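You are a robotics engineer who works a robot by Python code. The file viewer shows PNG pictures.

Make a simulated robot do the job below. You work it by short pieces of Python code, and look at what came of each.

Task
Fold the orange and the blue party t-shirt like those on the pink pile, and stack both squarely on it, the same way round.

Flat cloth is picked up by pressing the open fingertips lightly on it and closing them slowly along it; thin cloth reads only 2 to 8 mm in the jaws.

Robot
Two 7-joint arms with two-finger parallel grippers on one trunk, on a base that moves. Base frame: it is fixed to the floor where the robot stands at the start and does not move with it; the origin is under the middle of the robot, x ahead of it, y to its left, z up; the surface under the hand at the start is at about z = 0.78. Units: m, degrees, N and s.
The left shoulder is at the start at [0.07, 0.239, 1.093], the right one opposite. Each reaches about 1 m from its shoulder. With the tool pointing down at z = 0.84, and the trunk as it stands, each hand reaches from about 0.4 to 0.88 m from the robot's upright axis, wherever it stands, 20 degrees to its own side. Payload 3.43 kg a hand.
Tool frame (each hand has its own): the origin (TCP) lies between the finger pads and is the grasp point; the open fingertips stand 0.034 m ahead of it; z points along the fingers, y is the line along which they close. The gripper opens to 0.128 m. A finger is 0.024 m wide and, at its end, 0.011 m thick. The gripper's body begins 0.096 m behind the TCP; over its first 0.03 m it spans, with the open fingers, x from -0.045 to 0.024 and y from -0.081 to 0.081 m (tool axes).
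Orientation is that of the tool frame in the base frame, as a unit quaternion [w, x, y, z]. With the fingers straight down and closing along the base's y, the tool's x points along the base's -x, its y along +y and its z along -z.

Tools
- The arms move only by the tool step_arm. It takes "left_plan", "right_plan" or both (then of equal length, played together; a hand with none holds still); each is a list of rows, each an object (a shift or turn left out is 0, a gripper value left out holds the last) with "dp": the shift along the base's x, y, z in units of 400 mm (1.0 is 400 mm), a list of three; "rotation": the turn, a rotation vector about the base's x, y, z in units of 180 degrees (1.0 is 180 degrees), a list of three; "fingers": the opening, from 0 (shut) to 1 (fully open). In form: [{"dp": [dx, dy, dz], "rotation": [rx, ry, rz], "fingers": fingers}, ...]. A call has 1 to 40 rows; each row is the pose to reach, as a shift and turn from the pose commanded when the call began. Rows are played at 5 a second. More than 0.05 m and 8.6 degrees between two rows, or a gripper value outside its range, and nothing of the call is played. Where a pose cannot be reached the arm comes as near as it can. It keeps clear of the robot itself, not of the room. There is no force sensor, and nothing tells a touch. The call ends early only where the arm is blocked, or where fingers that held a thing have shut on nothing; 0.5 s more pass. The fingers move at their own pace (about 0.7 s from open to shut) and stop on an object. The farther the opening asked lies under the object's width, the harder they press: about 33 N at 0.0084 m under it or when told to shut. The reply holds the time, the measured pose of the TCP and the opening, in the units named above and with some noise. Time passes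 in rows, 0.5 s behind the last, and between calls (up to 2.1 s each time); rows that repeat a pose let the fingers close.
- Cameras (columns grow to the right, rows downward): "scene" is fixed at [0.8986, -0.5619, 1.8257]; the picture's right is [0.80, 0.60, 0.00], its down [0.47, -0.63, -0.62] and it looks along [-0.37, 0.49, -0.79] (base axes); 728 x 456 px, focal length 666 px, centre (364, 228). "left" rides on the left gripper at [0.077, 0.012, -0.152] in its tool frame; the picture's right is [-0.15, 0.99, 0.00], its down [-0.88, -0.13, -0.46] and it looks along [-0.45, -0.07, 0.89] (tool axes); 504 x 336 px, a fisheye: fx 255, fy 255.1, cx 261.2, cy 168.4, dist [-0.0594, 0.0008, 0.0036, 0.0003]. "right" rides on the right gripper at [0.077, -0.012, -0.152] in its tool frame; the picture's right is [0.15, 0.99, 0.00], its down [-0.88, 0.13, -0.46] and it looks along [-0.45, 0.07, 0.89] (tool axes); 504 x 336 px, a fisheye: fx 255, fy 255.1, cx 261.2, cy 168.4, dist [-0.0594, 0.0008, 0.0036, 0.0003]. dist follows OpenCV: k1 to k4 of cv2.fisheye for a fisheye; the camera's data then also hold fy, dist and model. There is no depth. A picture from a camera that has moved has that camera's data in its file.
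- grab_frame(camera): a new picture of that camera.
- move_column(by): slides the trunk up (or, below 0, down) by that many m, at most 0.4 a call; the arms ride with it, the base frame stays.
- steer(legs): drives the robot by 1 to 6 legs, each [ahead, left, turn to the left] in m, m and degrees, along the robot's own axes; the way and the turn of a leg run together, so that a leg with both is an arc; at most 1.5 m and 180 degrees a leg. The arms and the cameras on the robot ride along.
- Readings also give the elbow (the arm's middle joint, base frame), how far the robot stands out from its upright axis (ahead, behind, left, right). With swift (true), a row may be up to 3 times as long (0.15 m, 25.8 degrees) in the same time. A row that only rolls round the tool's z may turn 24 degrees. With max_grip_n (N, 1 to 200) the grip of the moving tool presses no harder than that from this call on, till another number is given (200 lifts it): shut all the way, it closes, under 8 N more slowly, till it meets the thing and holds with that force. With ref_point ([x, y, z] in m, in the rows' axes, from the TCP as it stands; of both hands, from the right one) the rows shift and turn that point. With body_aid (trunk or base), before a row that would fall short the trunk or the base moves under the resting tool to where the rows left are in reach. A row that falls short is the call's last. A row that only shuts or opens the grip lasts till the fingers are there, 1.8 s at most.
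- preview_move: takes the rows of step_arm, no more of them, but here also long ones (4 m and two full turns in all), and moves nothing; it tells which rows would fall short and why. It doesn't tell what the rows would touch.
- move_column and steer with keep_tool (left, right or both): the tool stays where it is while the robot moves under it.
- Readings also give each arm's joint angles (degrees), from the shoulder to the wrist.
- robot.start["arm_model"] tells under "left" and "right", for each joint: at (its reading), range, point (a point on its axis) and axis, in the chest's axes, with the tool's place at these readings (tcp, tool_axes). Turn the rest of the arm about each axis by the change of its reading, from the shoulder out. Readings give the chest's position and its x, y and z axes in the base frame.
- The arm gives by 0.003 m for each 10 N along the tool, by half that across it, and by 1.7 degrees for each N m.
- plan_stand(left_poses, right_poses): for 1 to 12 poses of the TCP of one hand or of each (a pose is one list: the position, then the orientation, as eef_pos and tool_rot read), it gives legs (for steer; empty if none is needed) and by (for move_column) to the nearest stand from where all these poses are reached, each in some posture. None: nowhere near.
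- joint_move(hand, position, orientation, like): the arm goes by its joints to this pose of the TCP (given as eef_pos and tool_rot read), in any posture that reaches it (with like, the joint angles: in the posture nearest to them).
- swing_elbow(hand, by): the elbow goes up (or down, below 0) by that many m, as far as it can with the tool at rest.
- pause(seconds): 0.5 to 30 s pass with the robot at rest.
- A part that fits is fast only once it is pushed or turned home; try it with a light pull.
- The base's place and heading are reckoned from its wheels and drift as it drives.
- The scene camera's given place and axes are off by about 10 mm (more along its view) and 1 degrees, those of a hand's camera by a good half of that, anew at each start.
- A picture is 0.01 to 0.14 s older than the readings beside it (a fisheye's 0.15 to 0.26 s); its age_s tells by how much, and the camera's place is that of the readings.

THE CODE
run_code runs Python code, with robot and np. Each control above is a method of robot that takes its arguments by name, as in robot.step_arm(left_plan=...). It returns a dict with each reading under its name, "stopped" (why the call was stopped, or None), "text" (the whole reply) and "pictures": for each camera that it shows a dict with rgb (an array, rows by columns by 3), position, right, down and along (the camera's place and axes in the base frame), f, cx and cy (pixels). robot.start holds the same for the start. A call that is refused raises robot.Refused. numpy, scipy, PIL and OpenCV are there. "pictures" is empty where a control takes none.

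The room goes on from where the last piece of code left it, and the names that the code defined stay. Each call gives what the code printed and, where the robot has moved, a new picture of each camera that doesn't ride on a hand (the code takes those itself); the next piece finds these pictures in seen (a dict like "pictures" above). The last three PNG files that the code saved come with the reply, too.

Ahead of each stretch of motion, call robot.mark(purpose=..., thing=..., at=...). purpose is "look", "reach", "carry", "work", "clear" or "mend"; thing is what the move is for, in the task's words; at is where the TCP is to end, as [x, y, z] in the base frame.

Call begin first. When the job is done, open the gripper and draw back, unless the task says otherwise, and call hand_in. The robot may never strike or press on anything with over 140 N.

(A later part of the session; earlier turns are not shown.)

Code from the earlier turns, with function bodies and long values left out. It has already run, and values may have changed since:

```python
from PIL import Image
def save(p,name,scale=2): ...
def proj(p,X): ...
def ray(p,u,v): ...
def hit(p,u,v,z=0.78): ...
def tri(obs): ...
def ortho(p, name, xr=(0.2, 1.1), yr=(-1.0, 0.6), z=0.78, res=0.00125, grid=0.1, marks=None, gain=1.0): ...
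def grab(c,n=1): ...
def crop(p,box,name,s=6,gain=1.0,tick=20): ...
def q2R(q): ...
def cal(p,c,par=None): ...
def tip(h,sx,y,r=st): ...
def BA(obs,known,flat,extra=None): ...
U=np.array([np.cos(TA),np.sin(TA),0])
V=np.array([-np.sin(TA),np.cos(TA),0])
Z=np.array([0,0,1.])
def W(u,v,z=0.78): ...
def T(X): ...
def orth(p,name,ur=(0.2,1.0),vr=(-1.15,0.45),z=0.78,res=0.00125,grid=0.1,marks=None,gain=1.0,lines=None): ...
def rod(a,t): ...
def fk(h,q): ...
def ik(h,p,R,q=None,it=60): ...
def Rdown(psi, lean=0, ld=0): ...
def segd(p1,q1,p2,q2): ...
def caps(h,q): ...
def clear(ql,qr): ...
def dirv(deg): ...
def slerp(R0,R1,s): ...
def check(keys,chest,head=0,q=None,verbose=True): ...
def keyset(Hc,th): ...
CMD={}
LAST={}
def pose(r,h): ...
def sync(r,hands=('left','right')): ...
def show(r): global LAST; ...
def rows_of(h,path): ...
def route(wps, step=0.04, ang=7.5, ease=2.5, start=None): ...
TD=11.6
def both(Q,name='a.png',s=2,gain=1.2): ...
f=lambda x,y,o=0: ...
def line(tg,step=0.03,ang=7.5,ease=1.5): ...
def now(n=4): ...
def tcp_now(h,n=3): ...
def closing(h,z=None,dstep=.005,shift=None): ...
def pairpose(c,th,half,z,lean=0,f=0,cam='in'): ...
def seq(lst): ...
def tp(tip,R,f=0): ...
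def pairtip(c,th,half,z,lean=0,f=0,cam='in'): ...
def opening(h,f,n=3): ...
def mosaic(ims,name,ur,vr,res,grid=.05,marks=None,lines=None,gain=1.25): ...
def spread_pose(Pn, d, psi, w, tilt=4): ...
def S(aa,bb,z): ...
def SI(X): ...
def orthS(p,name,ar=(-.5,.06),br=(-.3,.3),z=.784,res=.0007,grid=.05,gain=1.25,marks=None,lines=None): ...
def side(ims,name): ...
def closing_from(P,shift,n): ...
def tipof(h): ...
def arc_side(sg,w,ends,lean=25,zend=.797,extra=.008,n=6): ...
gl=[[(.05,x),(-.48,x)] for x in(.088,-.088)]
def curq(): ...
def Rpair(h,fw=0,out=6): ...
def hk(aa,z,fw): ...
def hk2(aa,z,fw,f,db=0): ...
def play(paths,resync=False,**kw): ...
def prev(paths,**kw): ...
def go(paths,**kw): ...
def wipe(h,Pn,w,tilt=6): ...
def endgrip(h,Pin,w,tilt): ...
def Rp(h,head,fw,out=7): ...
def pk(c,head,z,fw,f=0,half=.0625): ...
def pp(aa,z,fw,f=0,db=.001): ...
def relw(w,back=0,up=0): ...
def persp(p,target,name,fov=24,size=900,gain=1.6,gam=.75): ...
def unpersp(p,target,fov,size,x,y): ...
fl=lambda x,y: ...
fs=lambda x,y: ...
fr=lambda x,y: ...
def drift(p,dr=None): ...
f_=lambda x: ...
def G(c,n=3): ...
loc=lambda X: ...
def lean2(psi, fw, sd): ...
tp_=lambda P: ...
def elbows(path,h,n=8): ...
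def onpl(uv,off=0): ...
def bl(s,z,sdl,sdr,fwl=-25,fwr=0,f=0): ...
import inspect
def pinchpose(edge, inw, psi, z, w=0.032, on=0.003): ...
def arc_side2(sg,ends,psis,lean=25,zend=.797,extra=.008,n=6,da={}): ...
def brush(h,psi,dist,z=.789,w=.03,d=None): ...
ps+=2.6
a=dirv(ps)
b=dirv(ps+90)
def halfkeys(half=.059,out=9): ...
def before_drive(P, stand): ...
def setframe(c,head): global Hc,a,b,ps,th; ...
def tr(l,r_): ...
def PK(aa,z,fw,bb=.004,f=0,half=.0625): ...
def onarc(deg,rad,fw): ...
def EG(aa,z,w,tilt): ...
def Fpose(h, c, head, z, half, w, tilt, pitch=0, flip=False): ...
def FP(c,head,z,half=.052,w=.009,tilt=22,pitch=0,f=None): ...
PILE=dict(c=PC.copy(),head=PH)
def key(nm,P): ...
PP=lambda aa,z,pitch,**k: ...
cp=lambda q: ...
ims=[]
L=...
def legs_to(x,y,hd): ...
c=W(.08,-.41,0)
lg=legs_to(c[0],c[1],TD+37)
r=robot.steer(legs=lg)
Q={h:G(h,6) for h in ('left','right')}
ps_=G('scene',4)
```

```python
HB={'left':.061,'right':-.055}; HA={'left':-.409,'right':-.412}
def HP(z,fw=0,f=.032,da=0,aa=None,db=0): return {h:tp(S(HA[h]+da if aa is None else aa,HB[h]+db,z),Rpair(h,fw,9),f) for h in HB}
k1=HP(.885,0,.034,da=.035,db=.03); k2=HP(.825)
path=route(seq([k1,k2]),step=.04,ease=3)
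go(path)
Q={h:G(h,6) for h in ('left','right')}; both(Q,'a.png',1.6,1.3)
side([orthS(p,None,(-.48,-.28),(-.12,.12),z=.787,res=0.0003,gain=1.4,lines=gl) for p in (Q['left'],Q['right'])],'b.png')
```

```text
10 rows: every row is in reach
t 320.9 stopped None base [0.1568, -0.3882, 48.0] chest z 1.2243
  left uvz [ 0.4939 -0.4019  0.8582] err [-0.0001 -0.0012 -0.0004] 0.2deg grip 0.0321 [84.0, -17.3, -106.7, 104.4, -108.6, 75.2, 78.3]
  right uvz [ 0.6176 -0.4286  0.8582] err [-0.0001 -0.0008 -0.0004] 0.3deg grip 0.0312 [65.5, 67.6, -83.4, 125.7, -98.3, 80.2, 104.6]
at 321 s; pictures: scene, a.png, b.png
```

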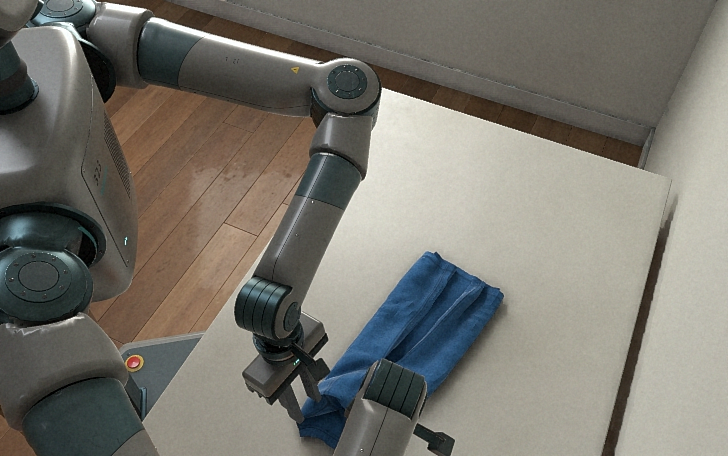

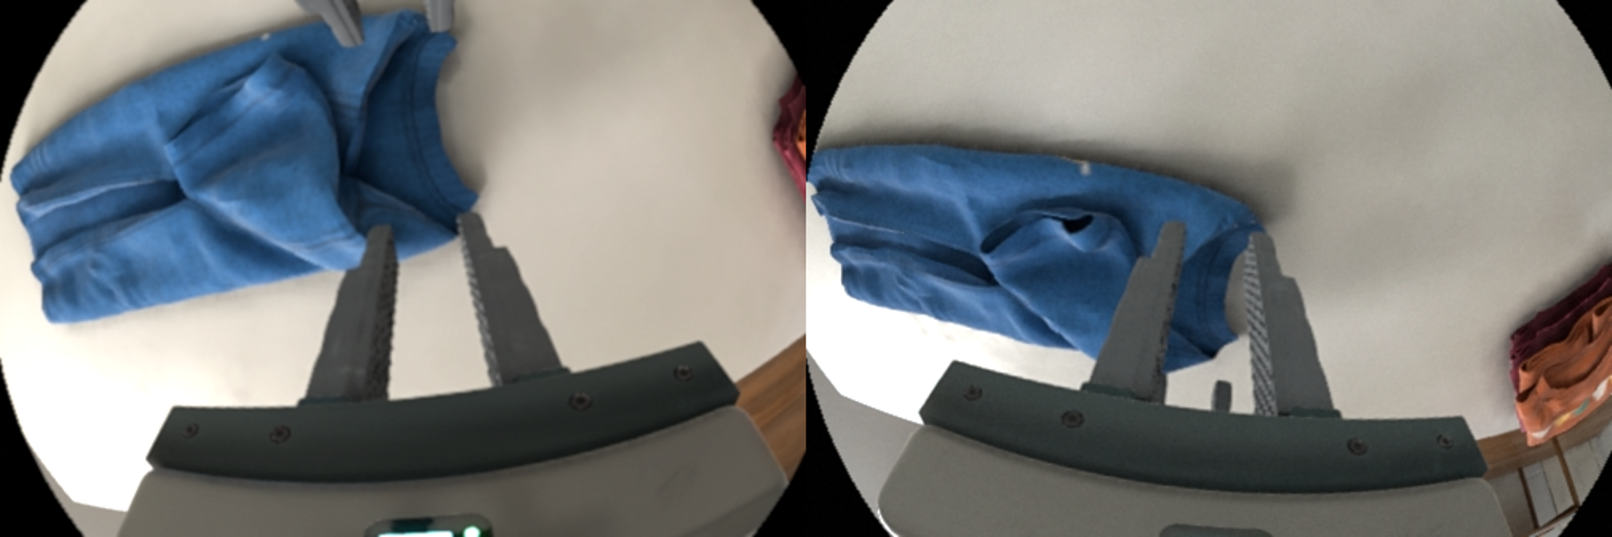

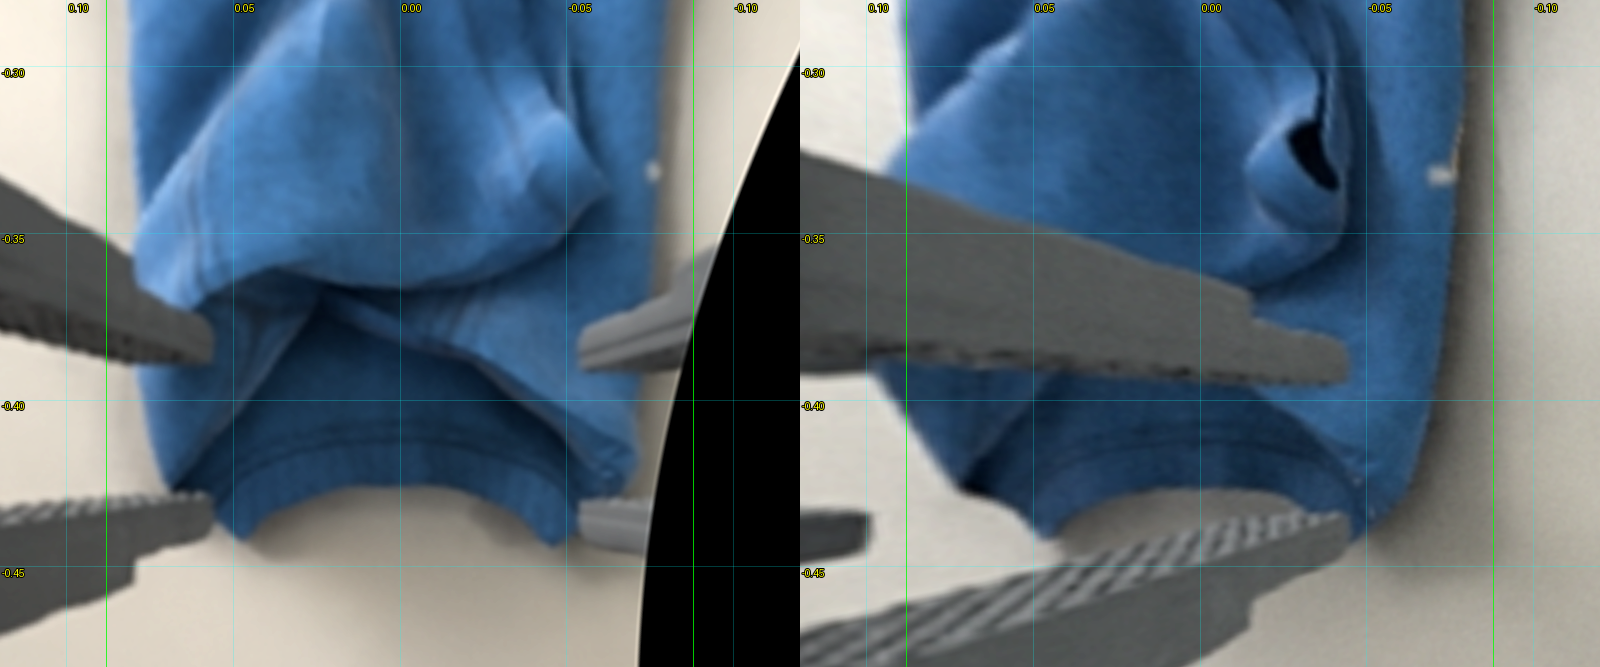

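```python
HA={'left':-.411,'right':-.414}
P=HP(.7824)
path=route(seq([P]),step=.012,ease=2)
path={h:path[h]+closing_from(P[h],.0135*a,7) for h in P}
robot.mark(purpose='reach',thing='blue t-shirt, shoulders',at=list(map(float,P['left'][0])))
go(path)
Q={h:G(h,6) for h in ('left','right')}; both(Q,'a.png',1.6,1.3)
print(SI(tipof('left')),SI(tipof('right')))
```

```text
15 rows: every row is in reach
t 324.1 stopped None base [0.1568, -0.3883, 48.0] chest z 1.2231
  left uvz [ 0.4961 -0.3917  0.8185] err [-0.0002 -0.0023  0.0025] 0.3deg grip 0.006 [81.5, -16.4, -110.9, 102.6, -111.8, 71.8, 77.4]
  right uvz [ 0.62   -0.4179  0.8183] err [ 0.0001 -0.0014  0.0023] 0.1deg grip 0.0048 [63.3, 65.0, -86.3, 122.0, -101.8, 76.4, 104.2]
[-0.3975  0.061   0.7824] [-0.4005 -0.055   0.7824]
at 324 s; pictures: scene, a.png
```

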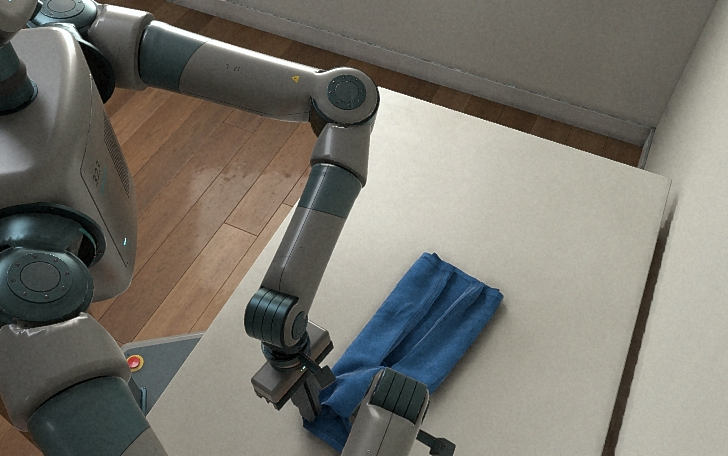

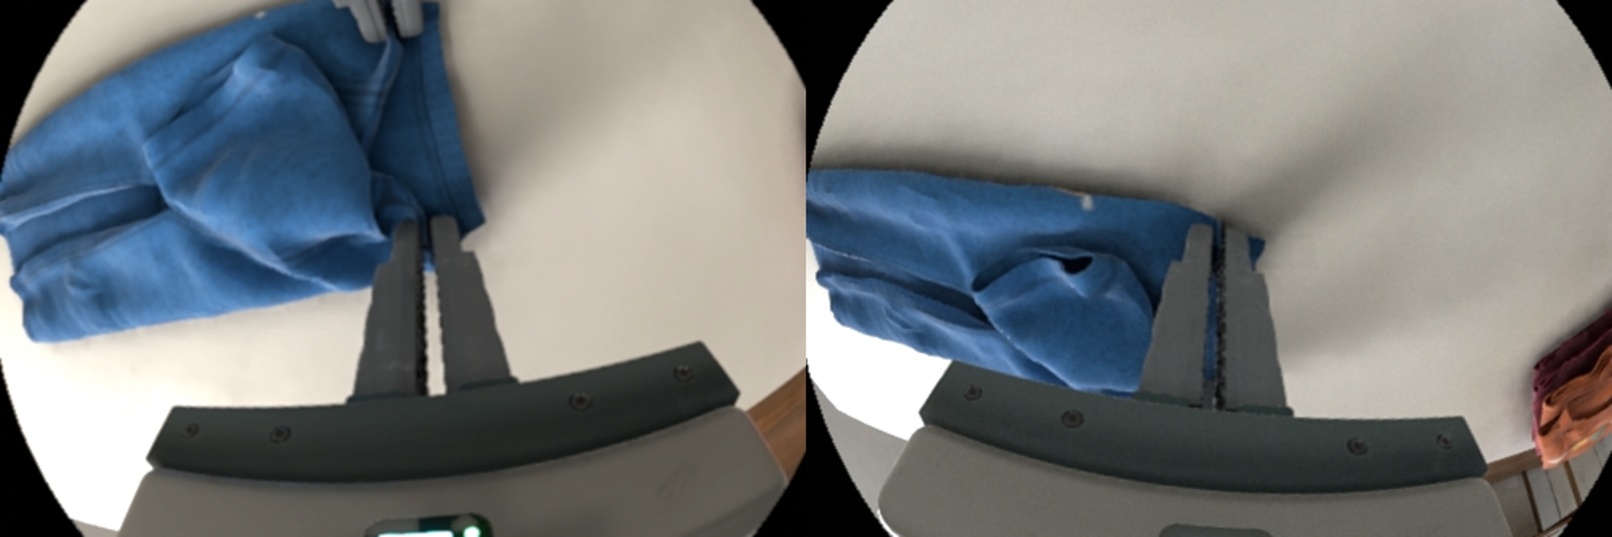

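```python
def HF(aa,z,fw,db=0,f=0): return {h:tp(S(aa+(.001 if h=='left' else -.001),HB[h]+db,z),Rpair(h,fw,9),f) for h in HB}
K=[HF(-.388,.825,1),HF(-.335,.878,4),HF(-.22,.907,8),HF(-.11,.885,12),HF(-.055,.838,14),HF(-.042,.818,14)]
path=route(seq(K),step=.024,ease=3)
robot.mark(purpose='work',thing='blue t-shirt, fold in half',at=list(map(float,K[-1]['left'][0])))
go(path)
Q={h:G(h,6) for h in ('left','right')}; both(Q,'a.png',1.6,1.3)
ps_=G('scene',4)
side([orthS(p,None,(-.28,.05),(-.13,.13),z=.795,res=0.0004,gain=1.3,lines=gl) for p in (ps_,Q['left'],Q['right'])],'b.png')
```

```text
23 rows: every row is in reach
t 330.3 stopped None base [0.1568, -0.3882, 48.0] chest z 1.2227
  left uvz [ 0.5656 -0.0317  0.8502] err [-0.0002 -0.0002 -0.0004] 0.4deg grip 0.0024 [80.7, 22.7, -97.9, 88.4, -87.9, 65.0, 17.3]
  right uvz [ 0.6901 -0.0588  0.8503] err [ 0.0004 -0.0011 -0.0003] 0.3deg grip 0.0042 [77.6, 6.9, -87.6, 47.3, -91.4, 96.1, 89.2]
at 332 s; pictures: scene, a.png, b.png
```

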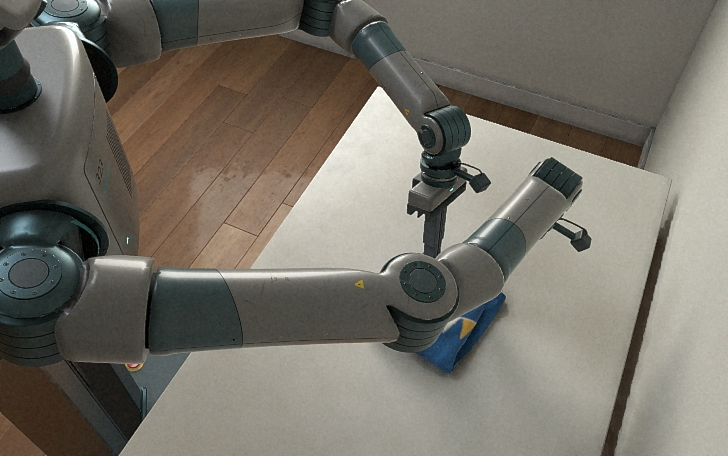

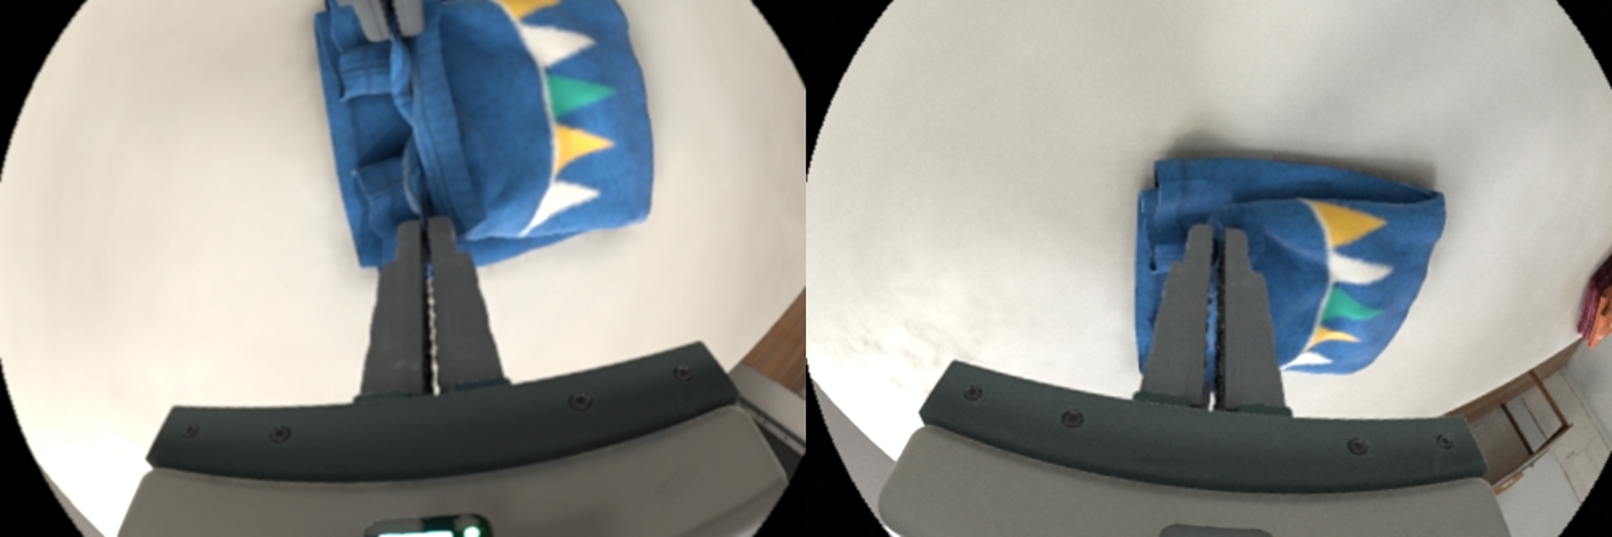

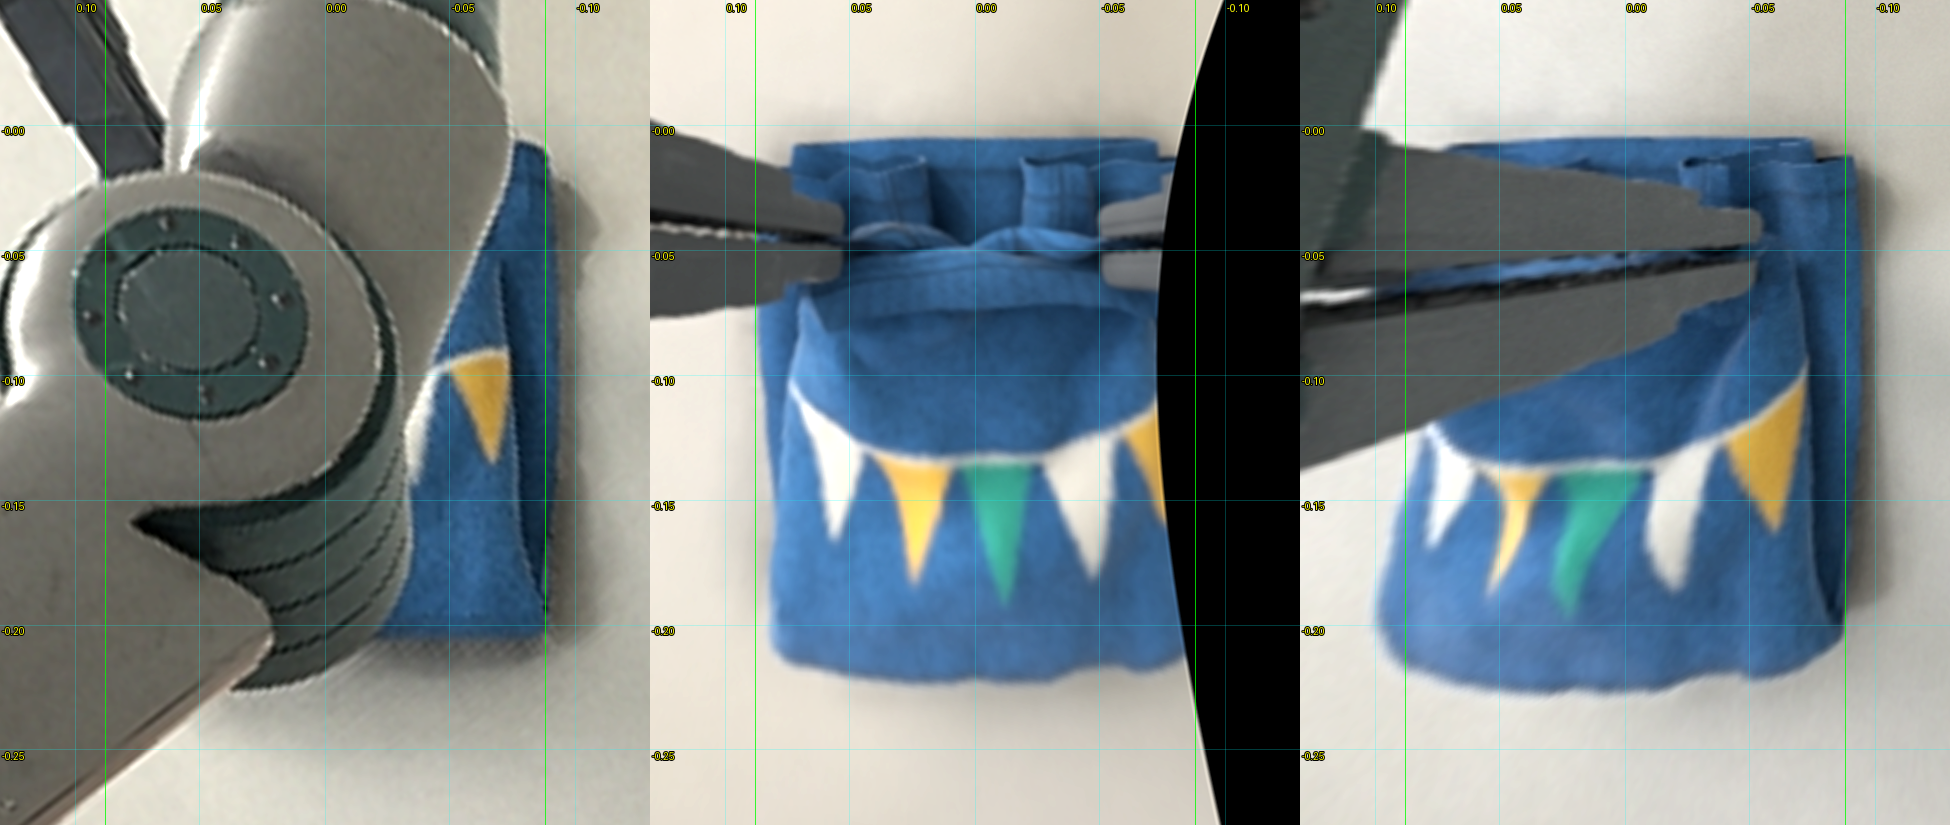

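```python
K=[HF(-.034,.808,13,-.004),HF(-.031,.802,10,-.004)]
p1=route(seq(K),step=.01,ease=1.5)
K2=[HF(-.029,.803,8,-.004,.016),HF(-.030,.83,4,-.004,.022),HF(-.06,.85,-2,-.004,.016),HF(-.082,.842,-6,-.004,.013)]
p2=route(seq(K2),step=.016,ease=2,start={h:p1[h][-1] for h in p1})
path={h:p1[h]+[K2[0][h]]+p2[h][1:] for h in p1}
go(path)
Q={h:G(h,6) for h in ('left','right')}; both(Q,'a.png',1.6,1.3)
ps_=G('scene',4)
side([orthS(p,None,(-.28,.05),(-.13,.13),z=.805,res=0.0004,gain=1.3,lines=gl) for p in (Q['left'],Q['right'])],'b.png')
```

```text
13 rows: every row is in reach
t 335.5 stopped None base [0.1568, -0.3882, 48.0] chest z 1.2233
  left uvz [ 0.5607 -0.0841  0.876 ] err [ 0.0008 -0.0011  0.0006] 0.2deg grip 0.0129 [88.1, 14.2, -105.3, 101.4, -106.0, 72.1, 43.3]
  right uvz [ 0.684  -0.1103  0.8756] err [ 0.0002 -0.0012  0.0002] 0.2deg grip 0.0129 [75.0, 28.5, -82.7, 84.3, -95.8, 80.7, 101.4]
at 336 s; pictures: scene, a.png, b.png
```

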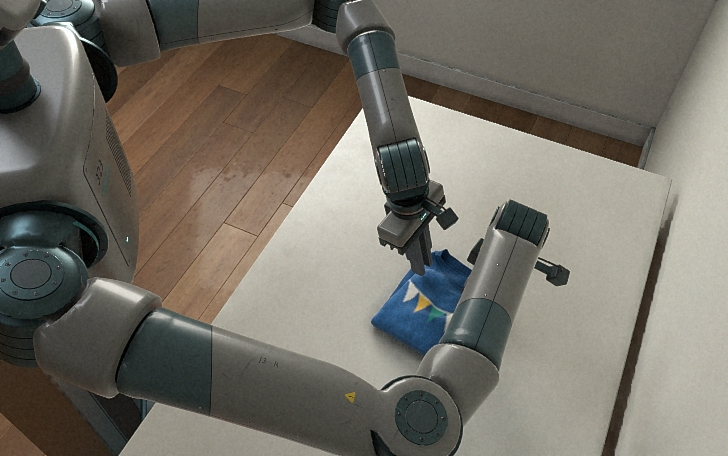

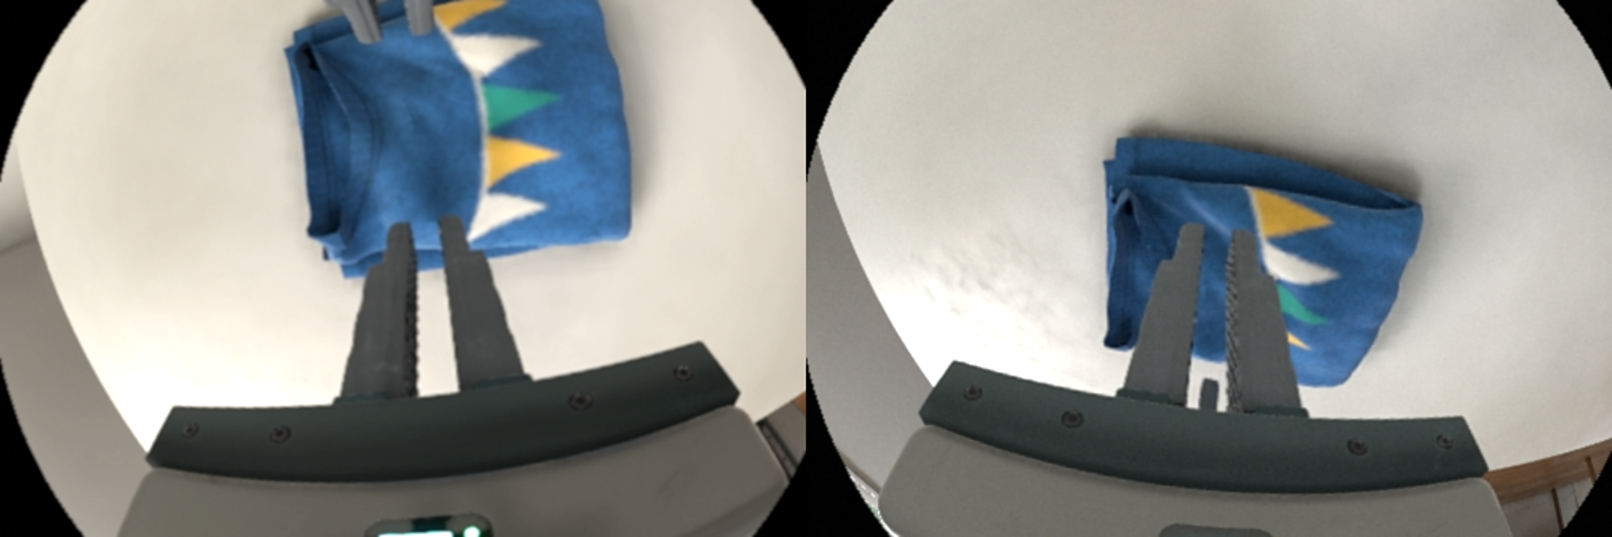

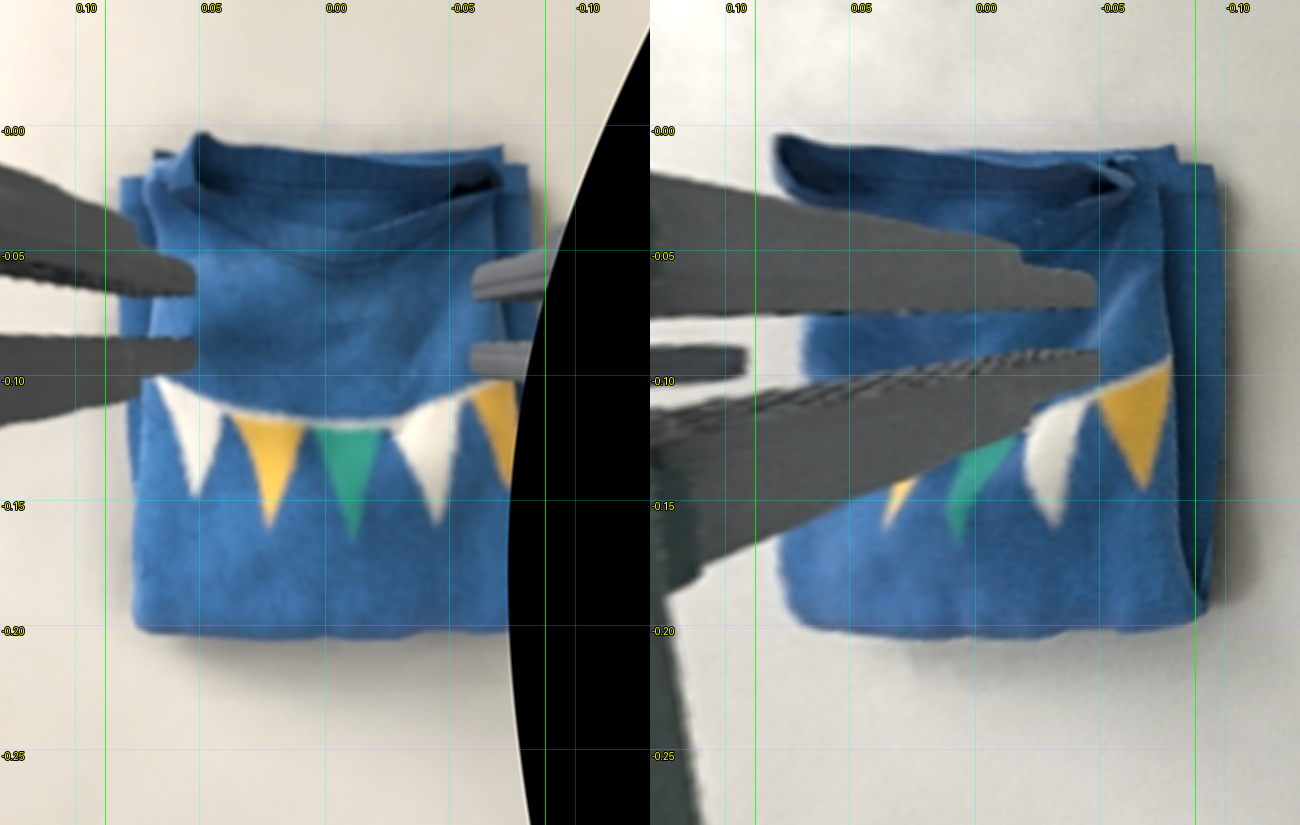

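```python
def wipe9(h,Pn,w,tilt=6):
    R=Rpair(h,-tilt,9); yd=R[:,1]*np.sign(R[:,1]@a); return tp(Pn+yd*w/2,R,w)
WB={'left':.057,'right':-.058}
def WP(z,w,aa=-.078,tilt=5): return {h:wipe9(h,S(aa,WB[h],z),w,tilt) for h in WB}
p1=route(seq([WP(.815,.013),WP(.7925,.013)]),step=.014,ease=2)
L=[WP(.7925,w) for w in (.022,.032,.042,.052,.062,.072,.080)]
p2=route(seq([WP(.83,.08),WP(.86,.06,aa=-.07)]),step=.03,ease=1.5,start=L[-1])
path={h:p1[h]+[k[h] for k in L]+[L[-1][h]]+p2[h] for h in WB}
robot.mark(purpose='work',thing='blue t-shirt, smooth the collar',at=list(map(float,L[-1]['left'][0])))
go(path)
Q={h:G(h,8) for h in ('left','right')}; both(Q,'a.png',1.6,1.3)
ps_=G('scene',4)
side([orthS(p,None,(-.28,.05),(-.13,.13),z=.80,res=0.0004,gain=1.4,lines=gl) for p in (ps_,Q['left'],Q['right'])],'b.png')
```

```text
18 rows: every row is in reach
t 340.1 stopped None base [0.1568, -0.3882, 48.0] chest z 1.2234
  left uvz [ 0.5674 -0.0421  0.8964] err [-0.0003  0.0002  0.0003] 0.2deg grip 0.0603 [89.7, 18.0, -103.9, 99.0, -102.3, 71.4, 36.1]
  right uvz [ 0.6914 -0.067   0.8961] err [ 0.0003 -0.0008  0.    ] 0.1deg grip 0.0603 [77.4, 22.0, -82.0, 74.8, -94.2, 83.6, 98.5]
at 340 s; pictures: scene, a.png, b.png
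```

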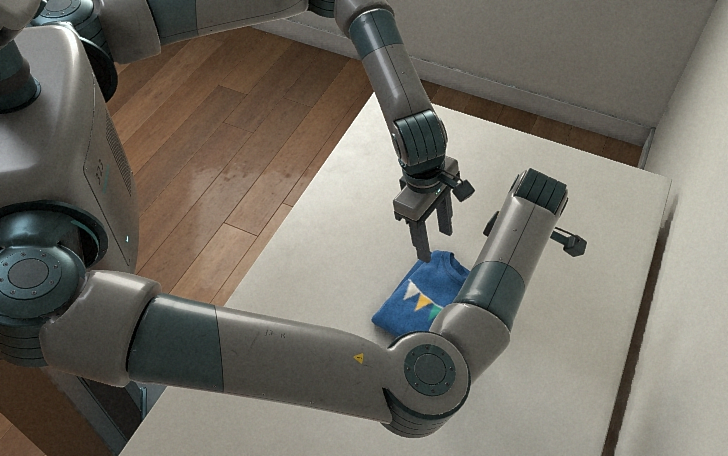

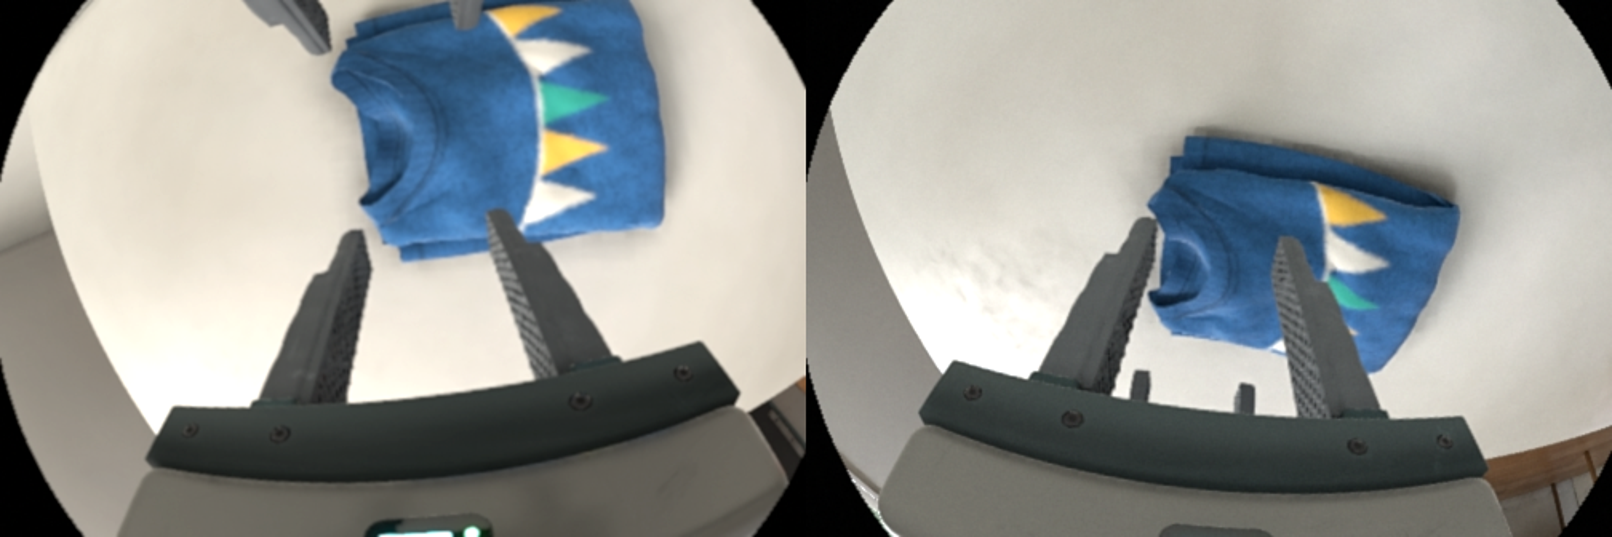

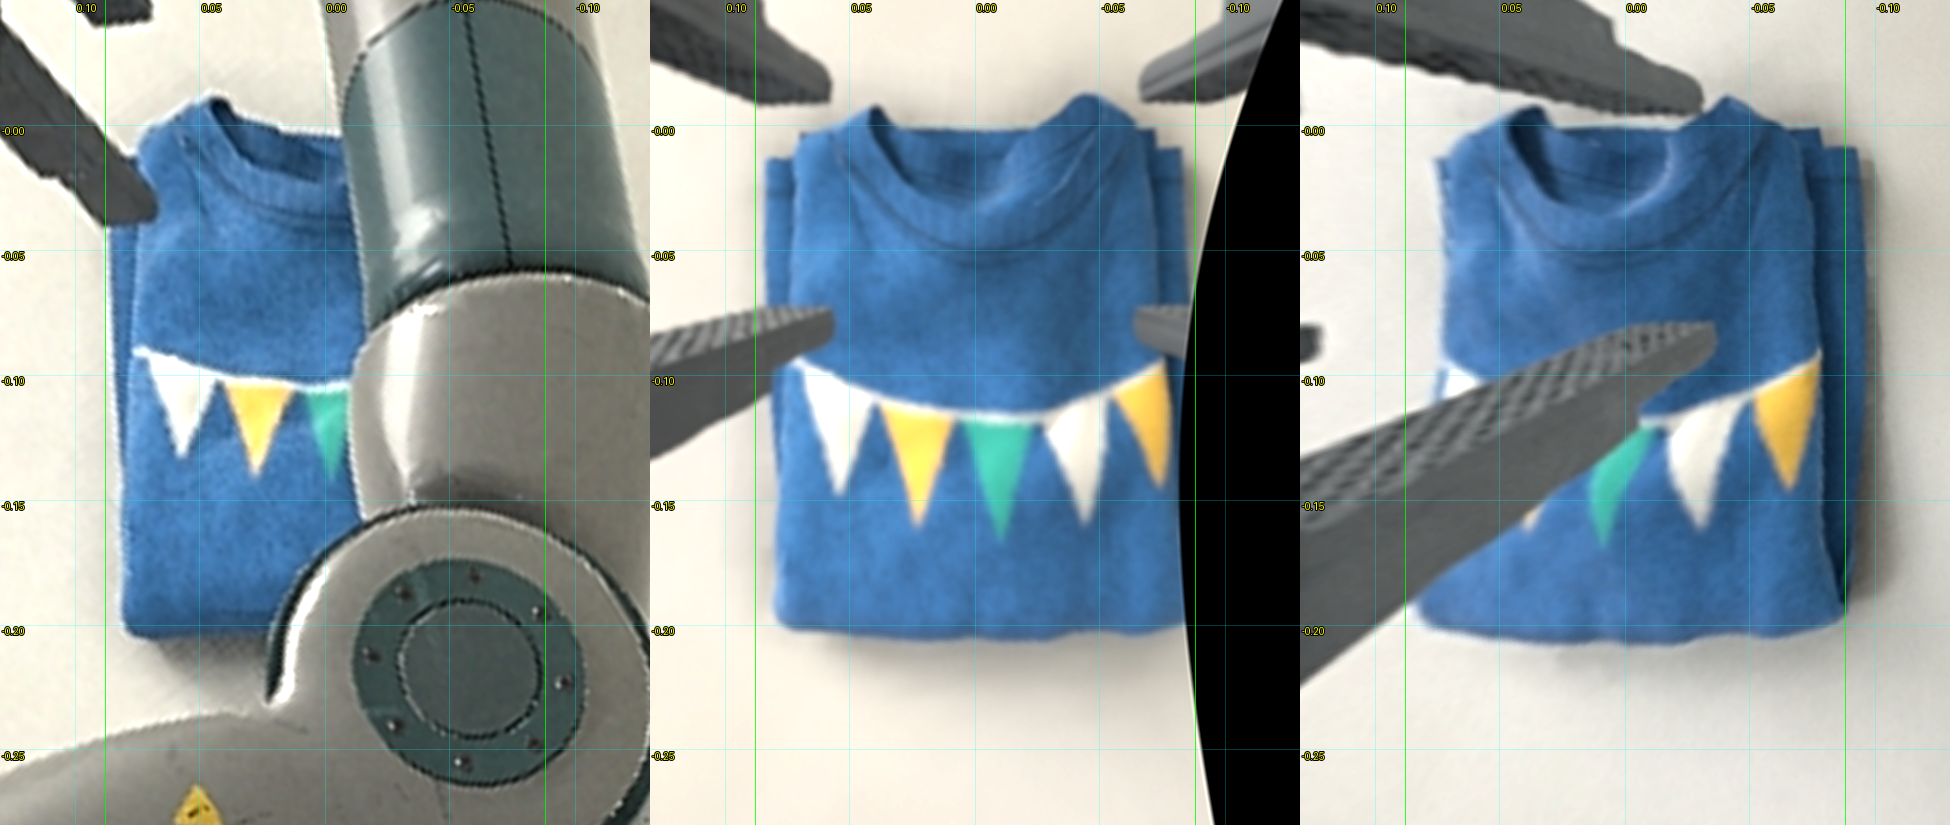

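```python
Cg=S(-.042,0,0)
k1=FP(Cg,ps,.865,half=.062,w=.052,tilt=12); k2=FP(Cg,ps,.83,half=.048,w=.054,tilt=11)
km={h:((CMD[h][0]+k1[h][0])/2+b*(.012 if h=='left' else -.012),slerp(CMD[h][1],k1[h][1],.5),.055) for h in k1}
path=route(seq([km,k1,k2]),step=.03,ang=8.2)
ch=np.array(LAST['chest position'])
check([(str(i),path['left'][i][:2],path['right'][i][:2]) for i in range(1,len(path['left']),2)]+[key('end',k2),key('open',FP(Cg,ps,.7915,half=.048,w=.054,tilt=10.5)),key('shut',FP(Cg,ps,.79,half=.048))],ch,48.0,curq())
prev(path)
full={h:path[h]+[FP(Cg,ps,.7915,half=.048,w=.054,tilt=10.5)[h],FP(Cg,ps,.791,half=.048,w=.03,tilt=16)[h],FP(Cg,ps,.79,half=.048)[h]] for h in path}
prev(full)
```

```text
1          [0. 0.] [0.038 0.323] [  89   18 -104   99 -102   72   43] [ 77  22 -82  72 -93  83  89]
3          [0. 0.] [0.054 0.322] [  88   20 -102  101 -103   72   57] [ 77  21 -82  69 -92  84  72]
5          [0. 0.] [0.066 0.322] [  87   22 -101  102 -103   73   73] [ 77  21 -82  66 -91  85  53]
7          [0. 0.] [0.077 0.321] [  85   23  -99  103 -103   73   89] [ 78  20 -82  64 -90  86  36]
9          [0. 0.] [0.056 0.321] [  84   24  -98  103 -104   73  104] [ 78  19 -82  62 -90  87  19]
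11         [0. 0.] [0.047 0.32 ] [  83   25  -96  104 -105   73  120] [ 78  18 -82  60 -90  88   2]
13         [0. 0.] [0.023 0.321] [  80   23  -97  101 -107   72  123] [ 76  18 -83  61 -91  86   0]
end        [0. 0.] [0.016 0.321] [  80   23  -97   99 -107   72  122] [ 76  18 -84  62 -92  85   0]
open       [0. 0.] [0.014 0.315] [  77   22  -98   97 -109   70  121] [ 73  17 -85  59 -93  82  -1]
shut       [0. 0.] [0.031 0.309] [  74   25  -97  101 -120   61  125] [ 71  15 -80  51 -85  85  -9]
15 rows: every row is in reach
18 rows: every row is in reach
at 340 s; pictures: scene
```

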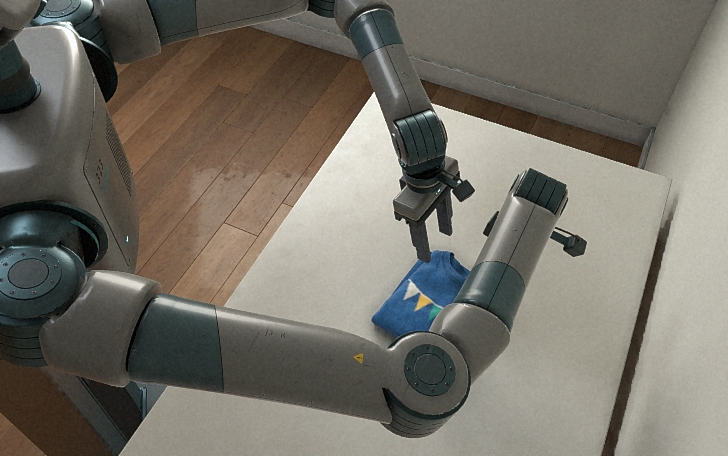

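```python
robot.mark(purpose='reach',thing='blue t-shirt, folded',at=list(map(float,k2['left'][0])))
play(path)
Q={h:G(h,8) for h in ('left','right')}; both(Q,'a.png',1.6,1.3)
side([orthS(p,None,(-.15,.05),(-.13,.13),z=.792,res=0.0003,gain=1.4,lines=gl) for p in (Q['left'],Q['right'])],'b.png')
```

```text
t 343.7 stopped None base [0.1568, -0.3882, 48.0] chest z 1.2228
  left uvz [ 0.5494 -0.0377  0.8583] err [-0.0002 -0.0001  0.0001] 0.2deg grip 0.0543 [80.9, 22.9, -97.8, 100.6, -106.9, 71.0, 123.3]
  right uvz [ 0.7086 -0.0686  0.8577] err [-0.0001 -0.     -0.0005] 0.1deg grip 0.0543 [75.9, 18.1, -83.5, 63.0, -91.9, 85.2, 1.1]
at 344 s; pictures: scene, a.png, b.png
```

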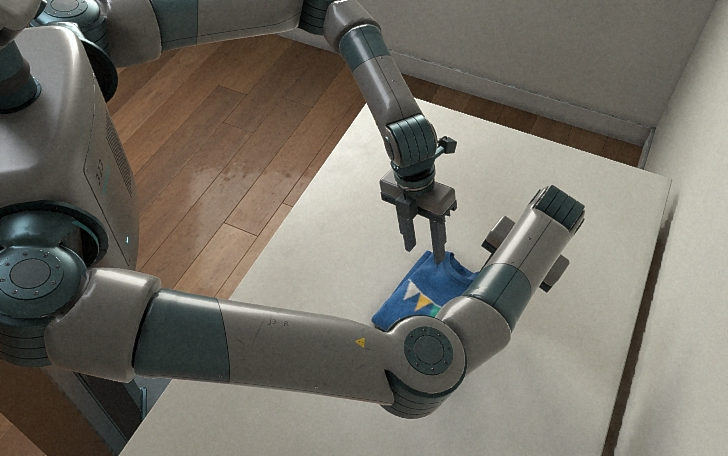

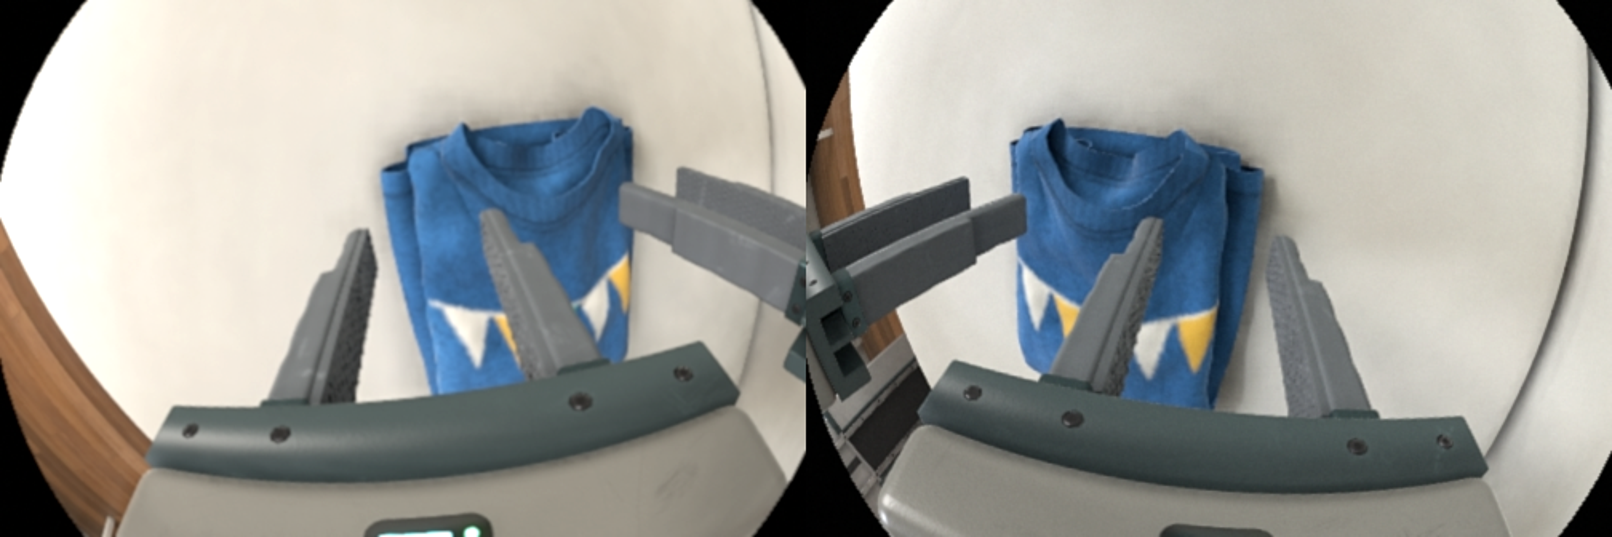

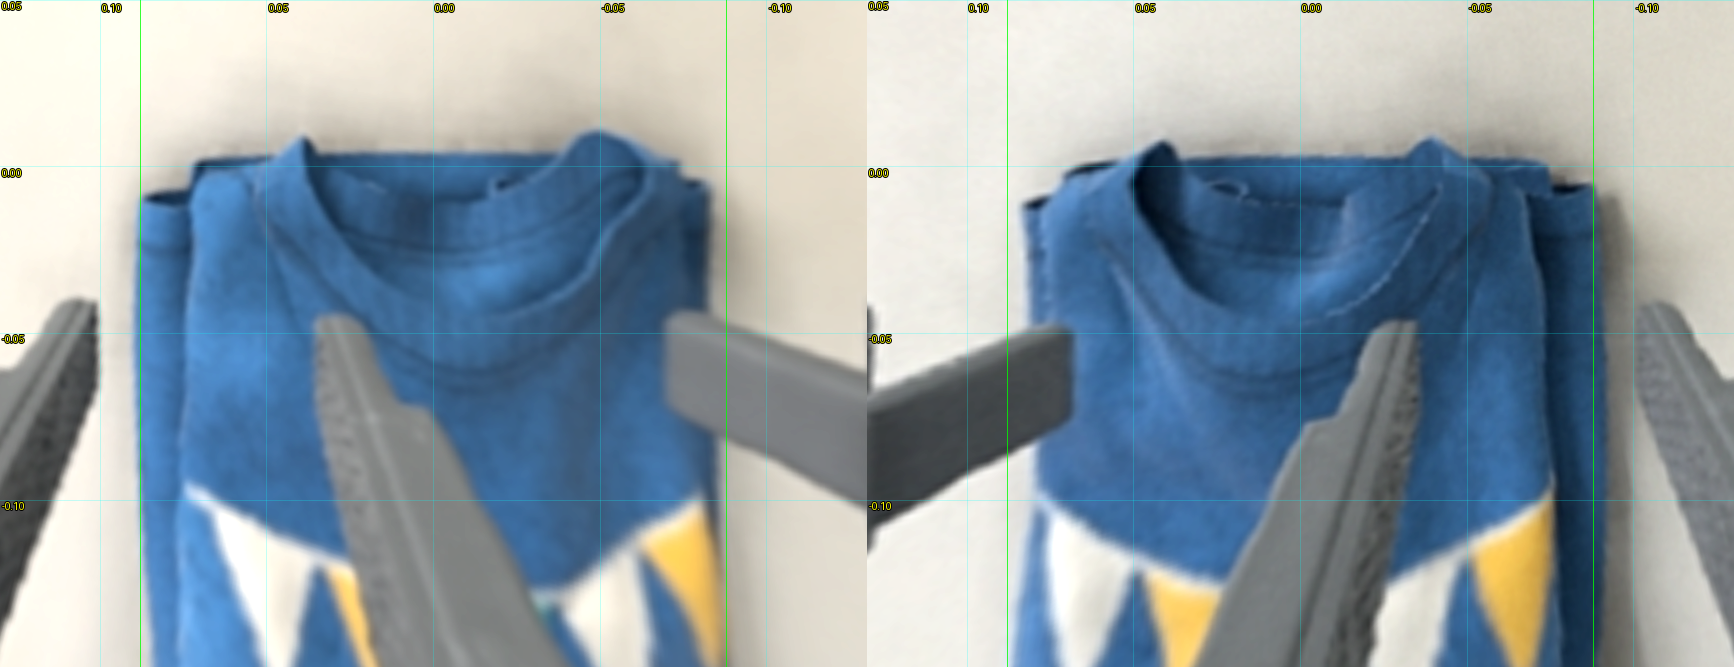

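```python
P0_=FP(Cg,ps,.7905,half=.049,w=.052,tilt=9.8)
p1=route(seq([P0_]),step=.012,ease=2)
L=[FP(Cg,ps,z,half=.049,w=w,tilt=t) for w,t,z in [(.046,10.8,.7903),(.040,12.3,.7902),(.034,14,.790),(.028,16.5,.7898),(.022,19,.7895),(.016,21,.7893),(.011,22,.789)]]
last={h:(L[-1][h][0],L[-1][h][1],0.) for h in L[-1]}
L+=[last,last]
go({h:p1[h]+[k[h] for k in L] for h in p1})
Q={h:G(h,8) for h in ('left','right')}; both(Q,'a.png',1.8,1.3)
```

```text
15 rows: every row is in reach
t 352.1 stopped None base [0.1568, -0.3882, 48.0] chest z 1.2228
  left uvz [ 0.5634 -0.0405  0.8201] err [-0.0002 -0.0002  0.0016] 0.2deg grip 0.0069 [74.4, 25.7, -97.3, 102.4, -120.2, 61.0, 126.1]
  right uvz [ 0.6943 -0.0659  0.8201] err [-0.0004 -0.      0.0016] 0.4deg grip 0.0081 [71.3, 15.6, -80.0, 52.5, -85.1, 85.3, -8.6]
at 352 s; pictures: scene, a.png
```

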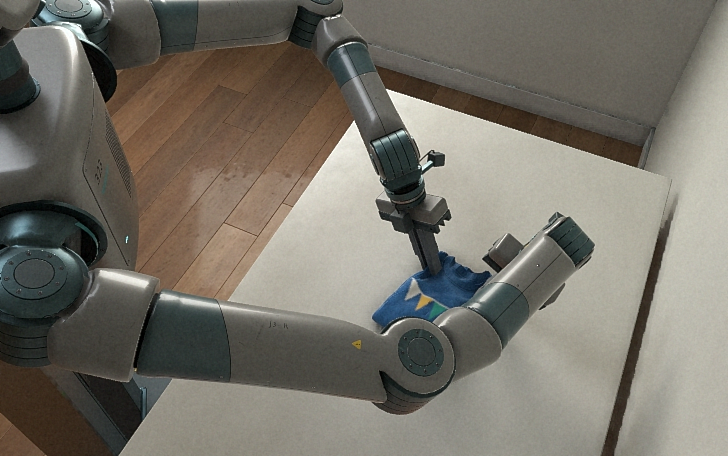

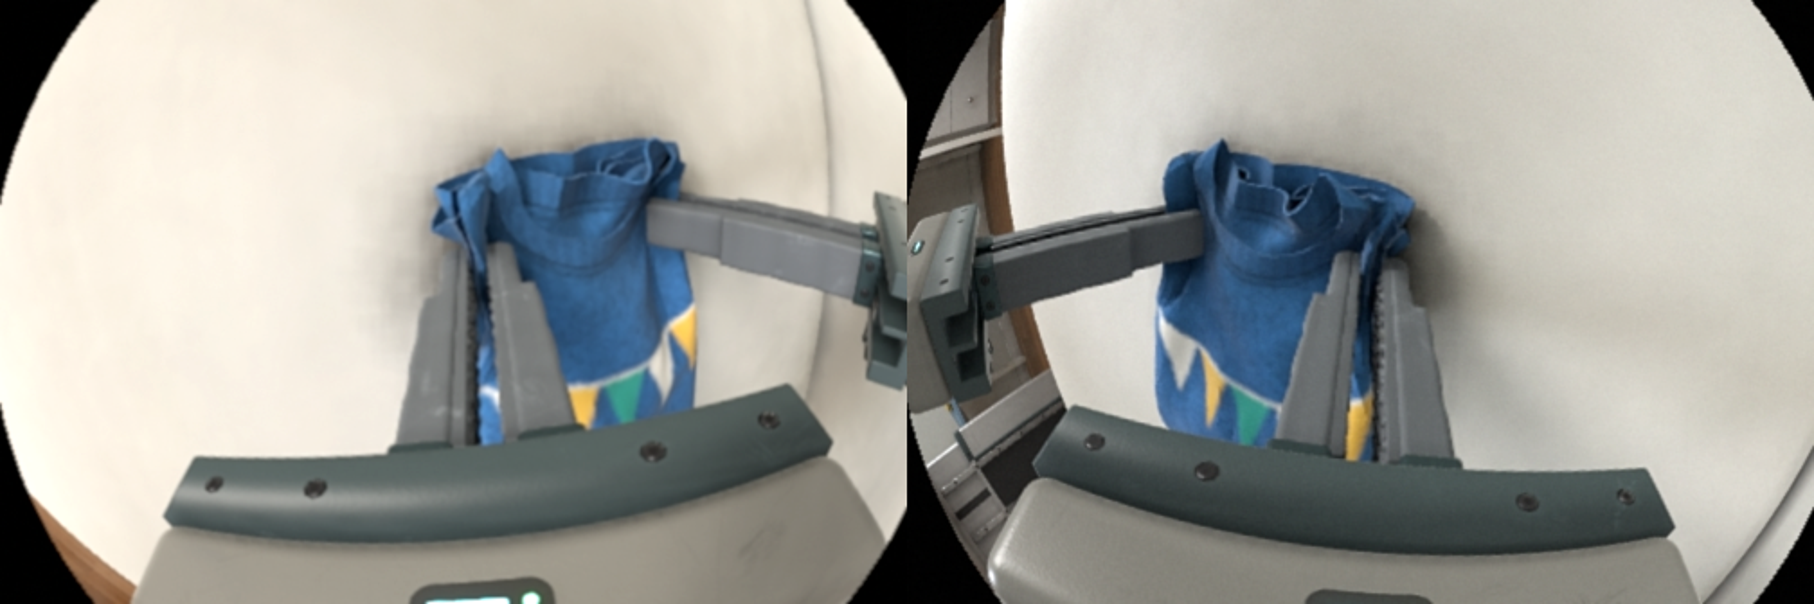

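```python
crop(Q['left'],(220,60,400,190),'b.png',6,1.6)
def FH(aa,z,pitch,bb=0): return FP(S(aa,bb,0),ps,z,half=.049,w=.011,tilt=22,pitch=pitch,f=0.)
K=[FH(-.046,.825,-6),FH(-.07,.875,-18)]
path=route(seq(K),step=.018,ease=3)
robot.mark(purpose='carry',thing='blue t-shirt, folded',at=list(map(float,PILE['c']+Z*.88)))
go(path)
Q={h:G(h,8) for h in ('left','right')}; both(Q,'a.png',1.8,1.3)
ps_=G('scene',4); crop(ps_,(350,170,560,380),'c.png',5,1.3)
```

```text
9 rows: every row is in reach
t 354.4 stopped None base [0.1568, -0.3882, 48.0] chest z 1.2226
  left uvz [ 0.5565 -0.0771  0.9028] err [ 0.     -0.0003 -0.0002] 0.2deg grip 0.0066 [83.3, 18.0, -100.1, 114.6, -129.7, 81.7, 141.3]
  right uvz [ 0.688  -0.1028  0.9034] err [ 0.0003 -0.0006  0.0004] 0.5deg grip 0.0078 [70.4, 32.9, -73.5, 82.7, -85.7, 74.9, -1.2]
at 354 s; pictures: scene, b.png, a.png, c.png
```

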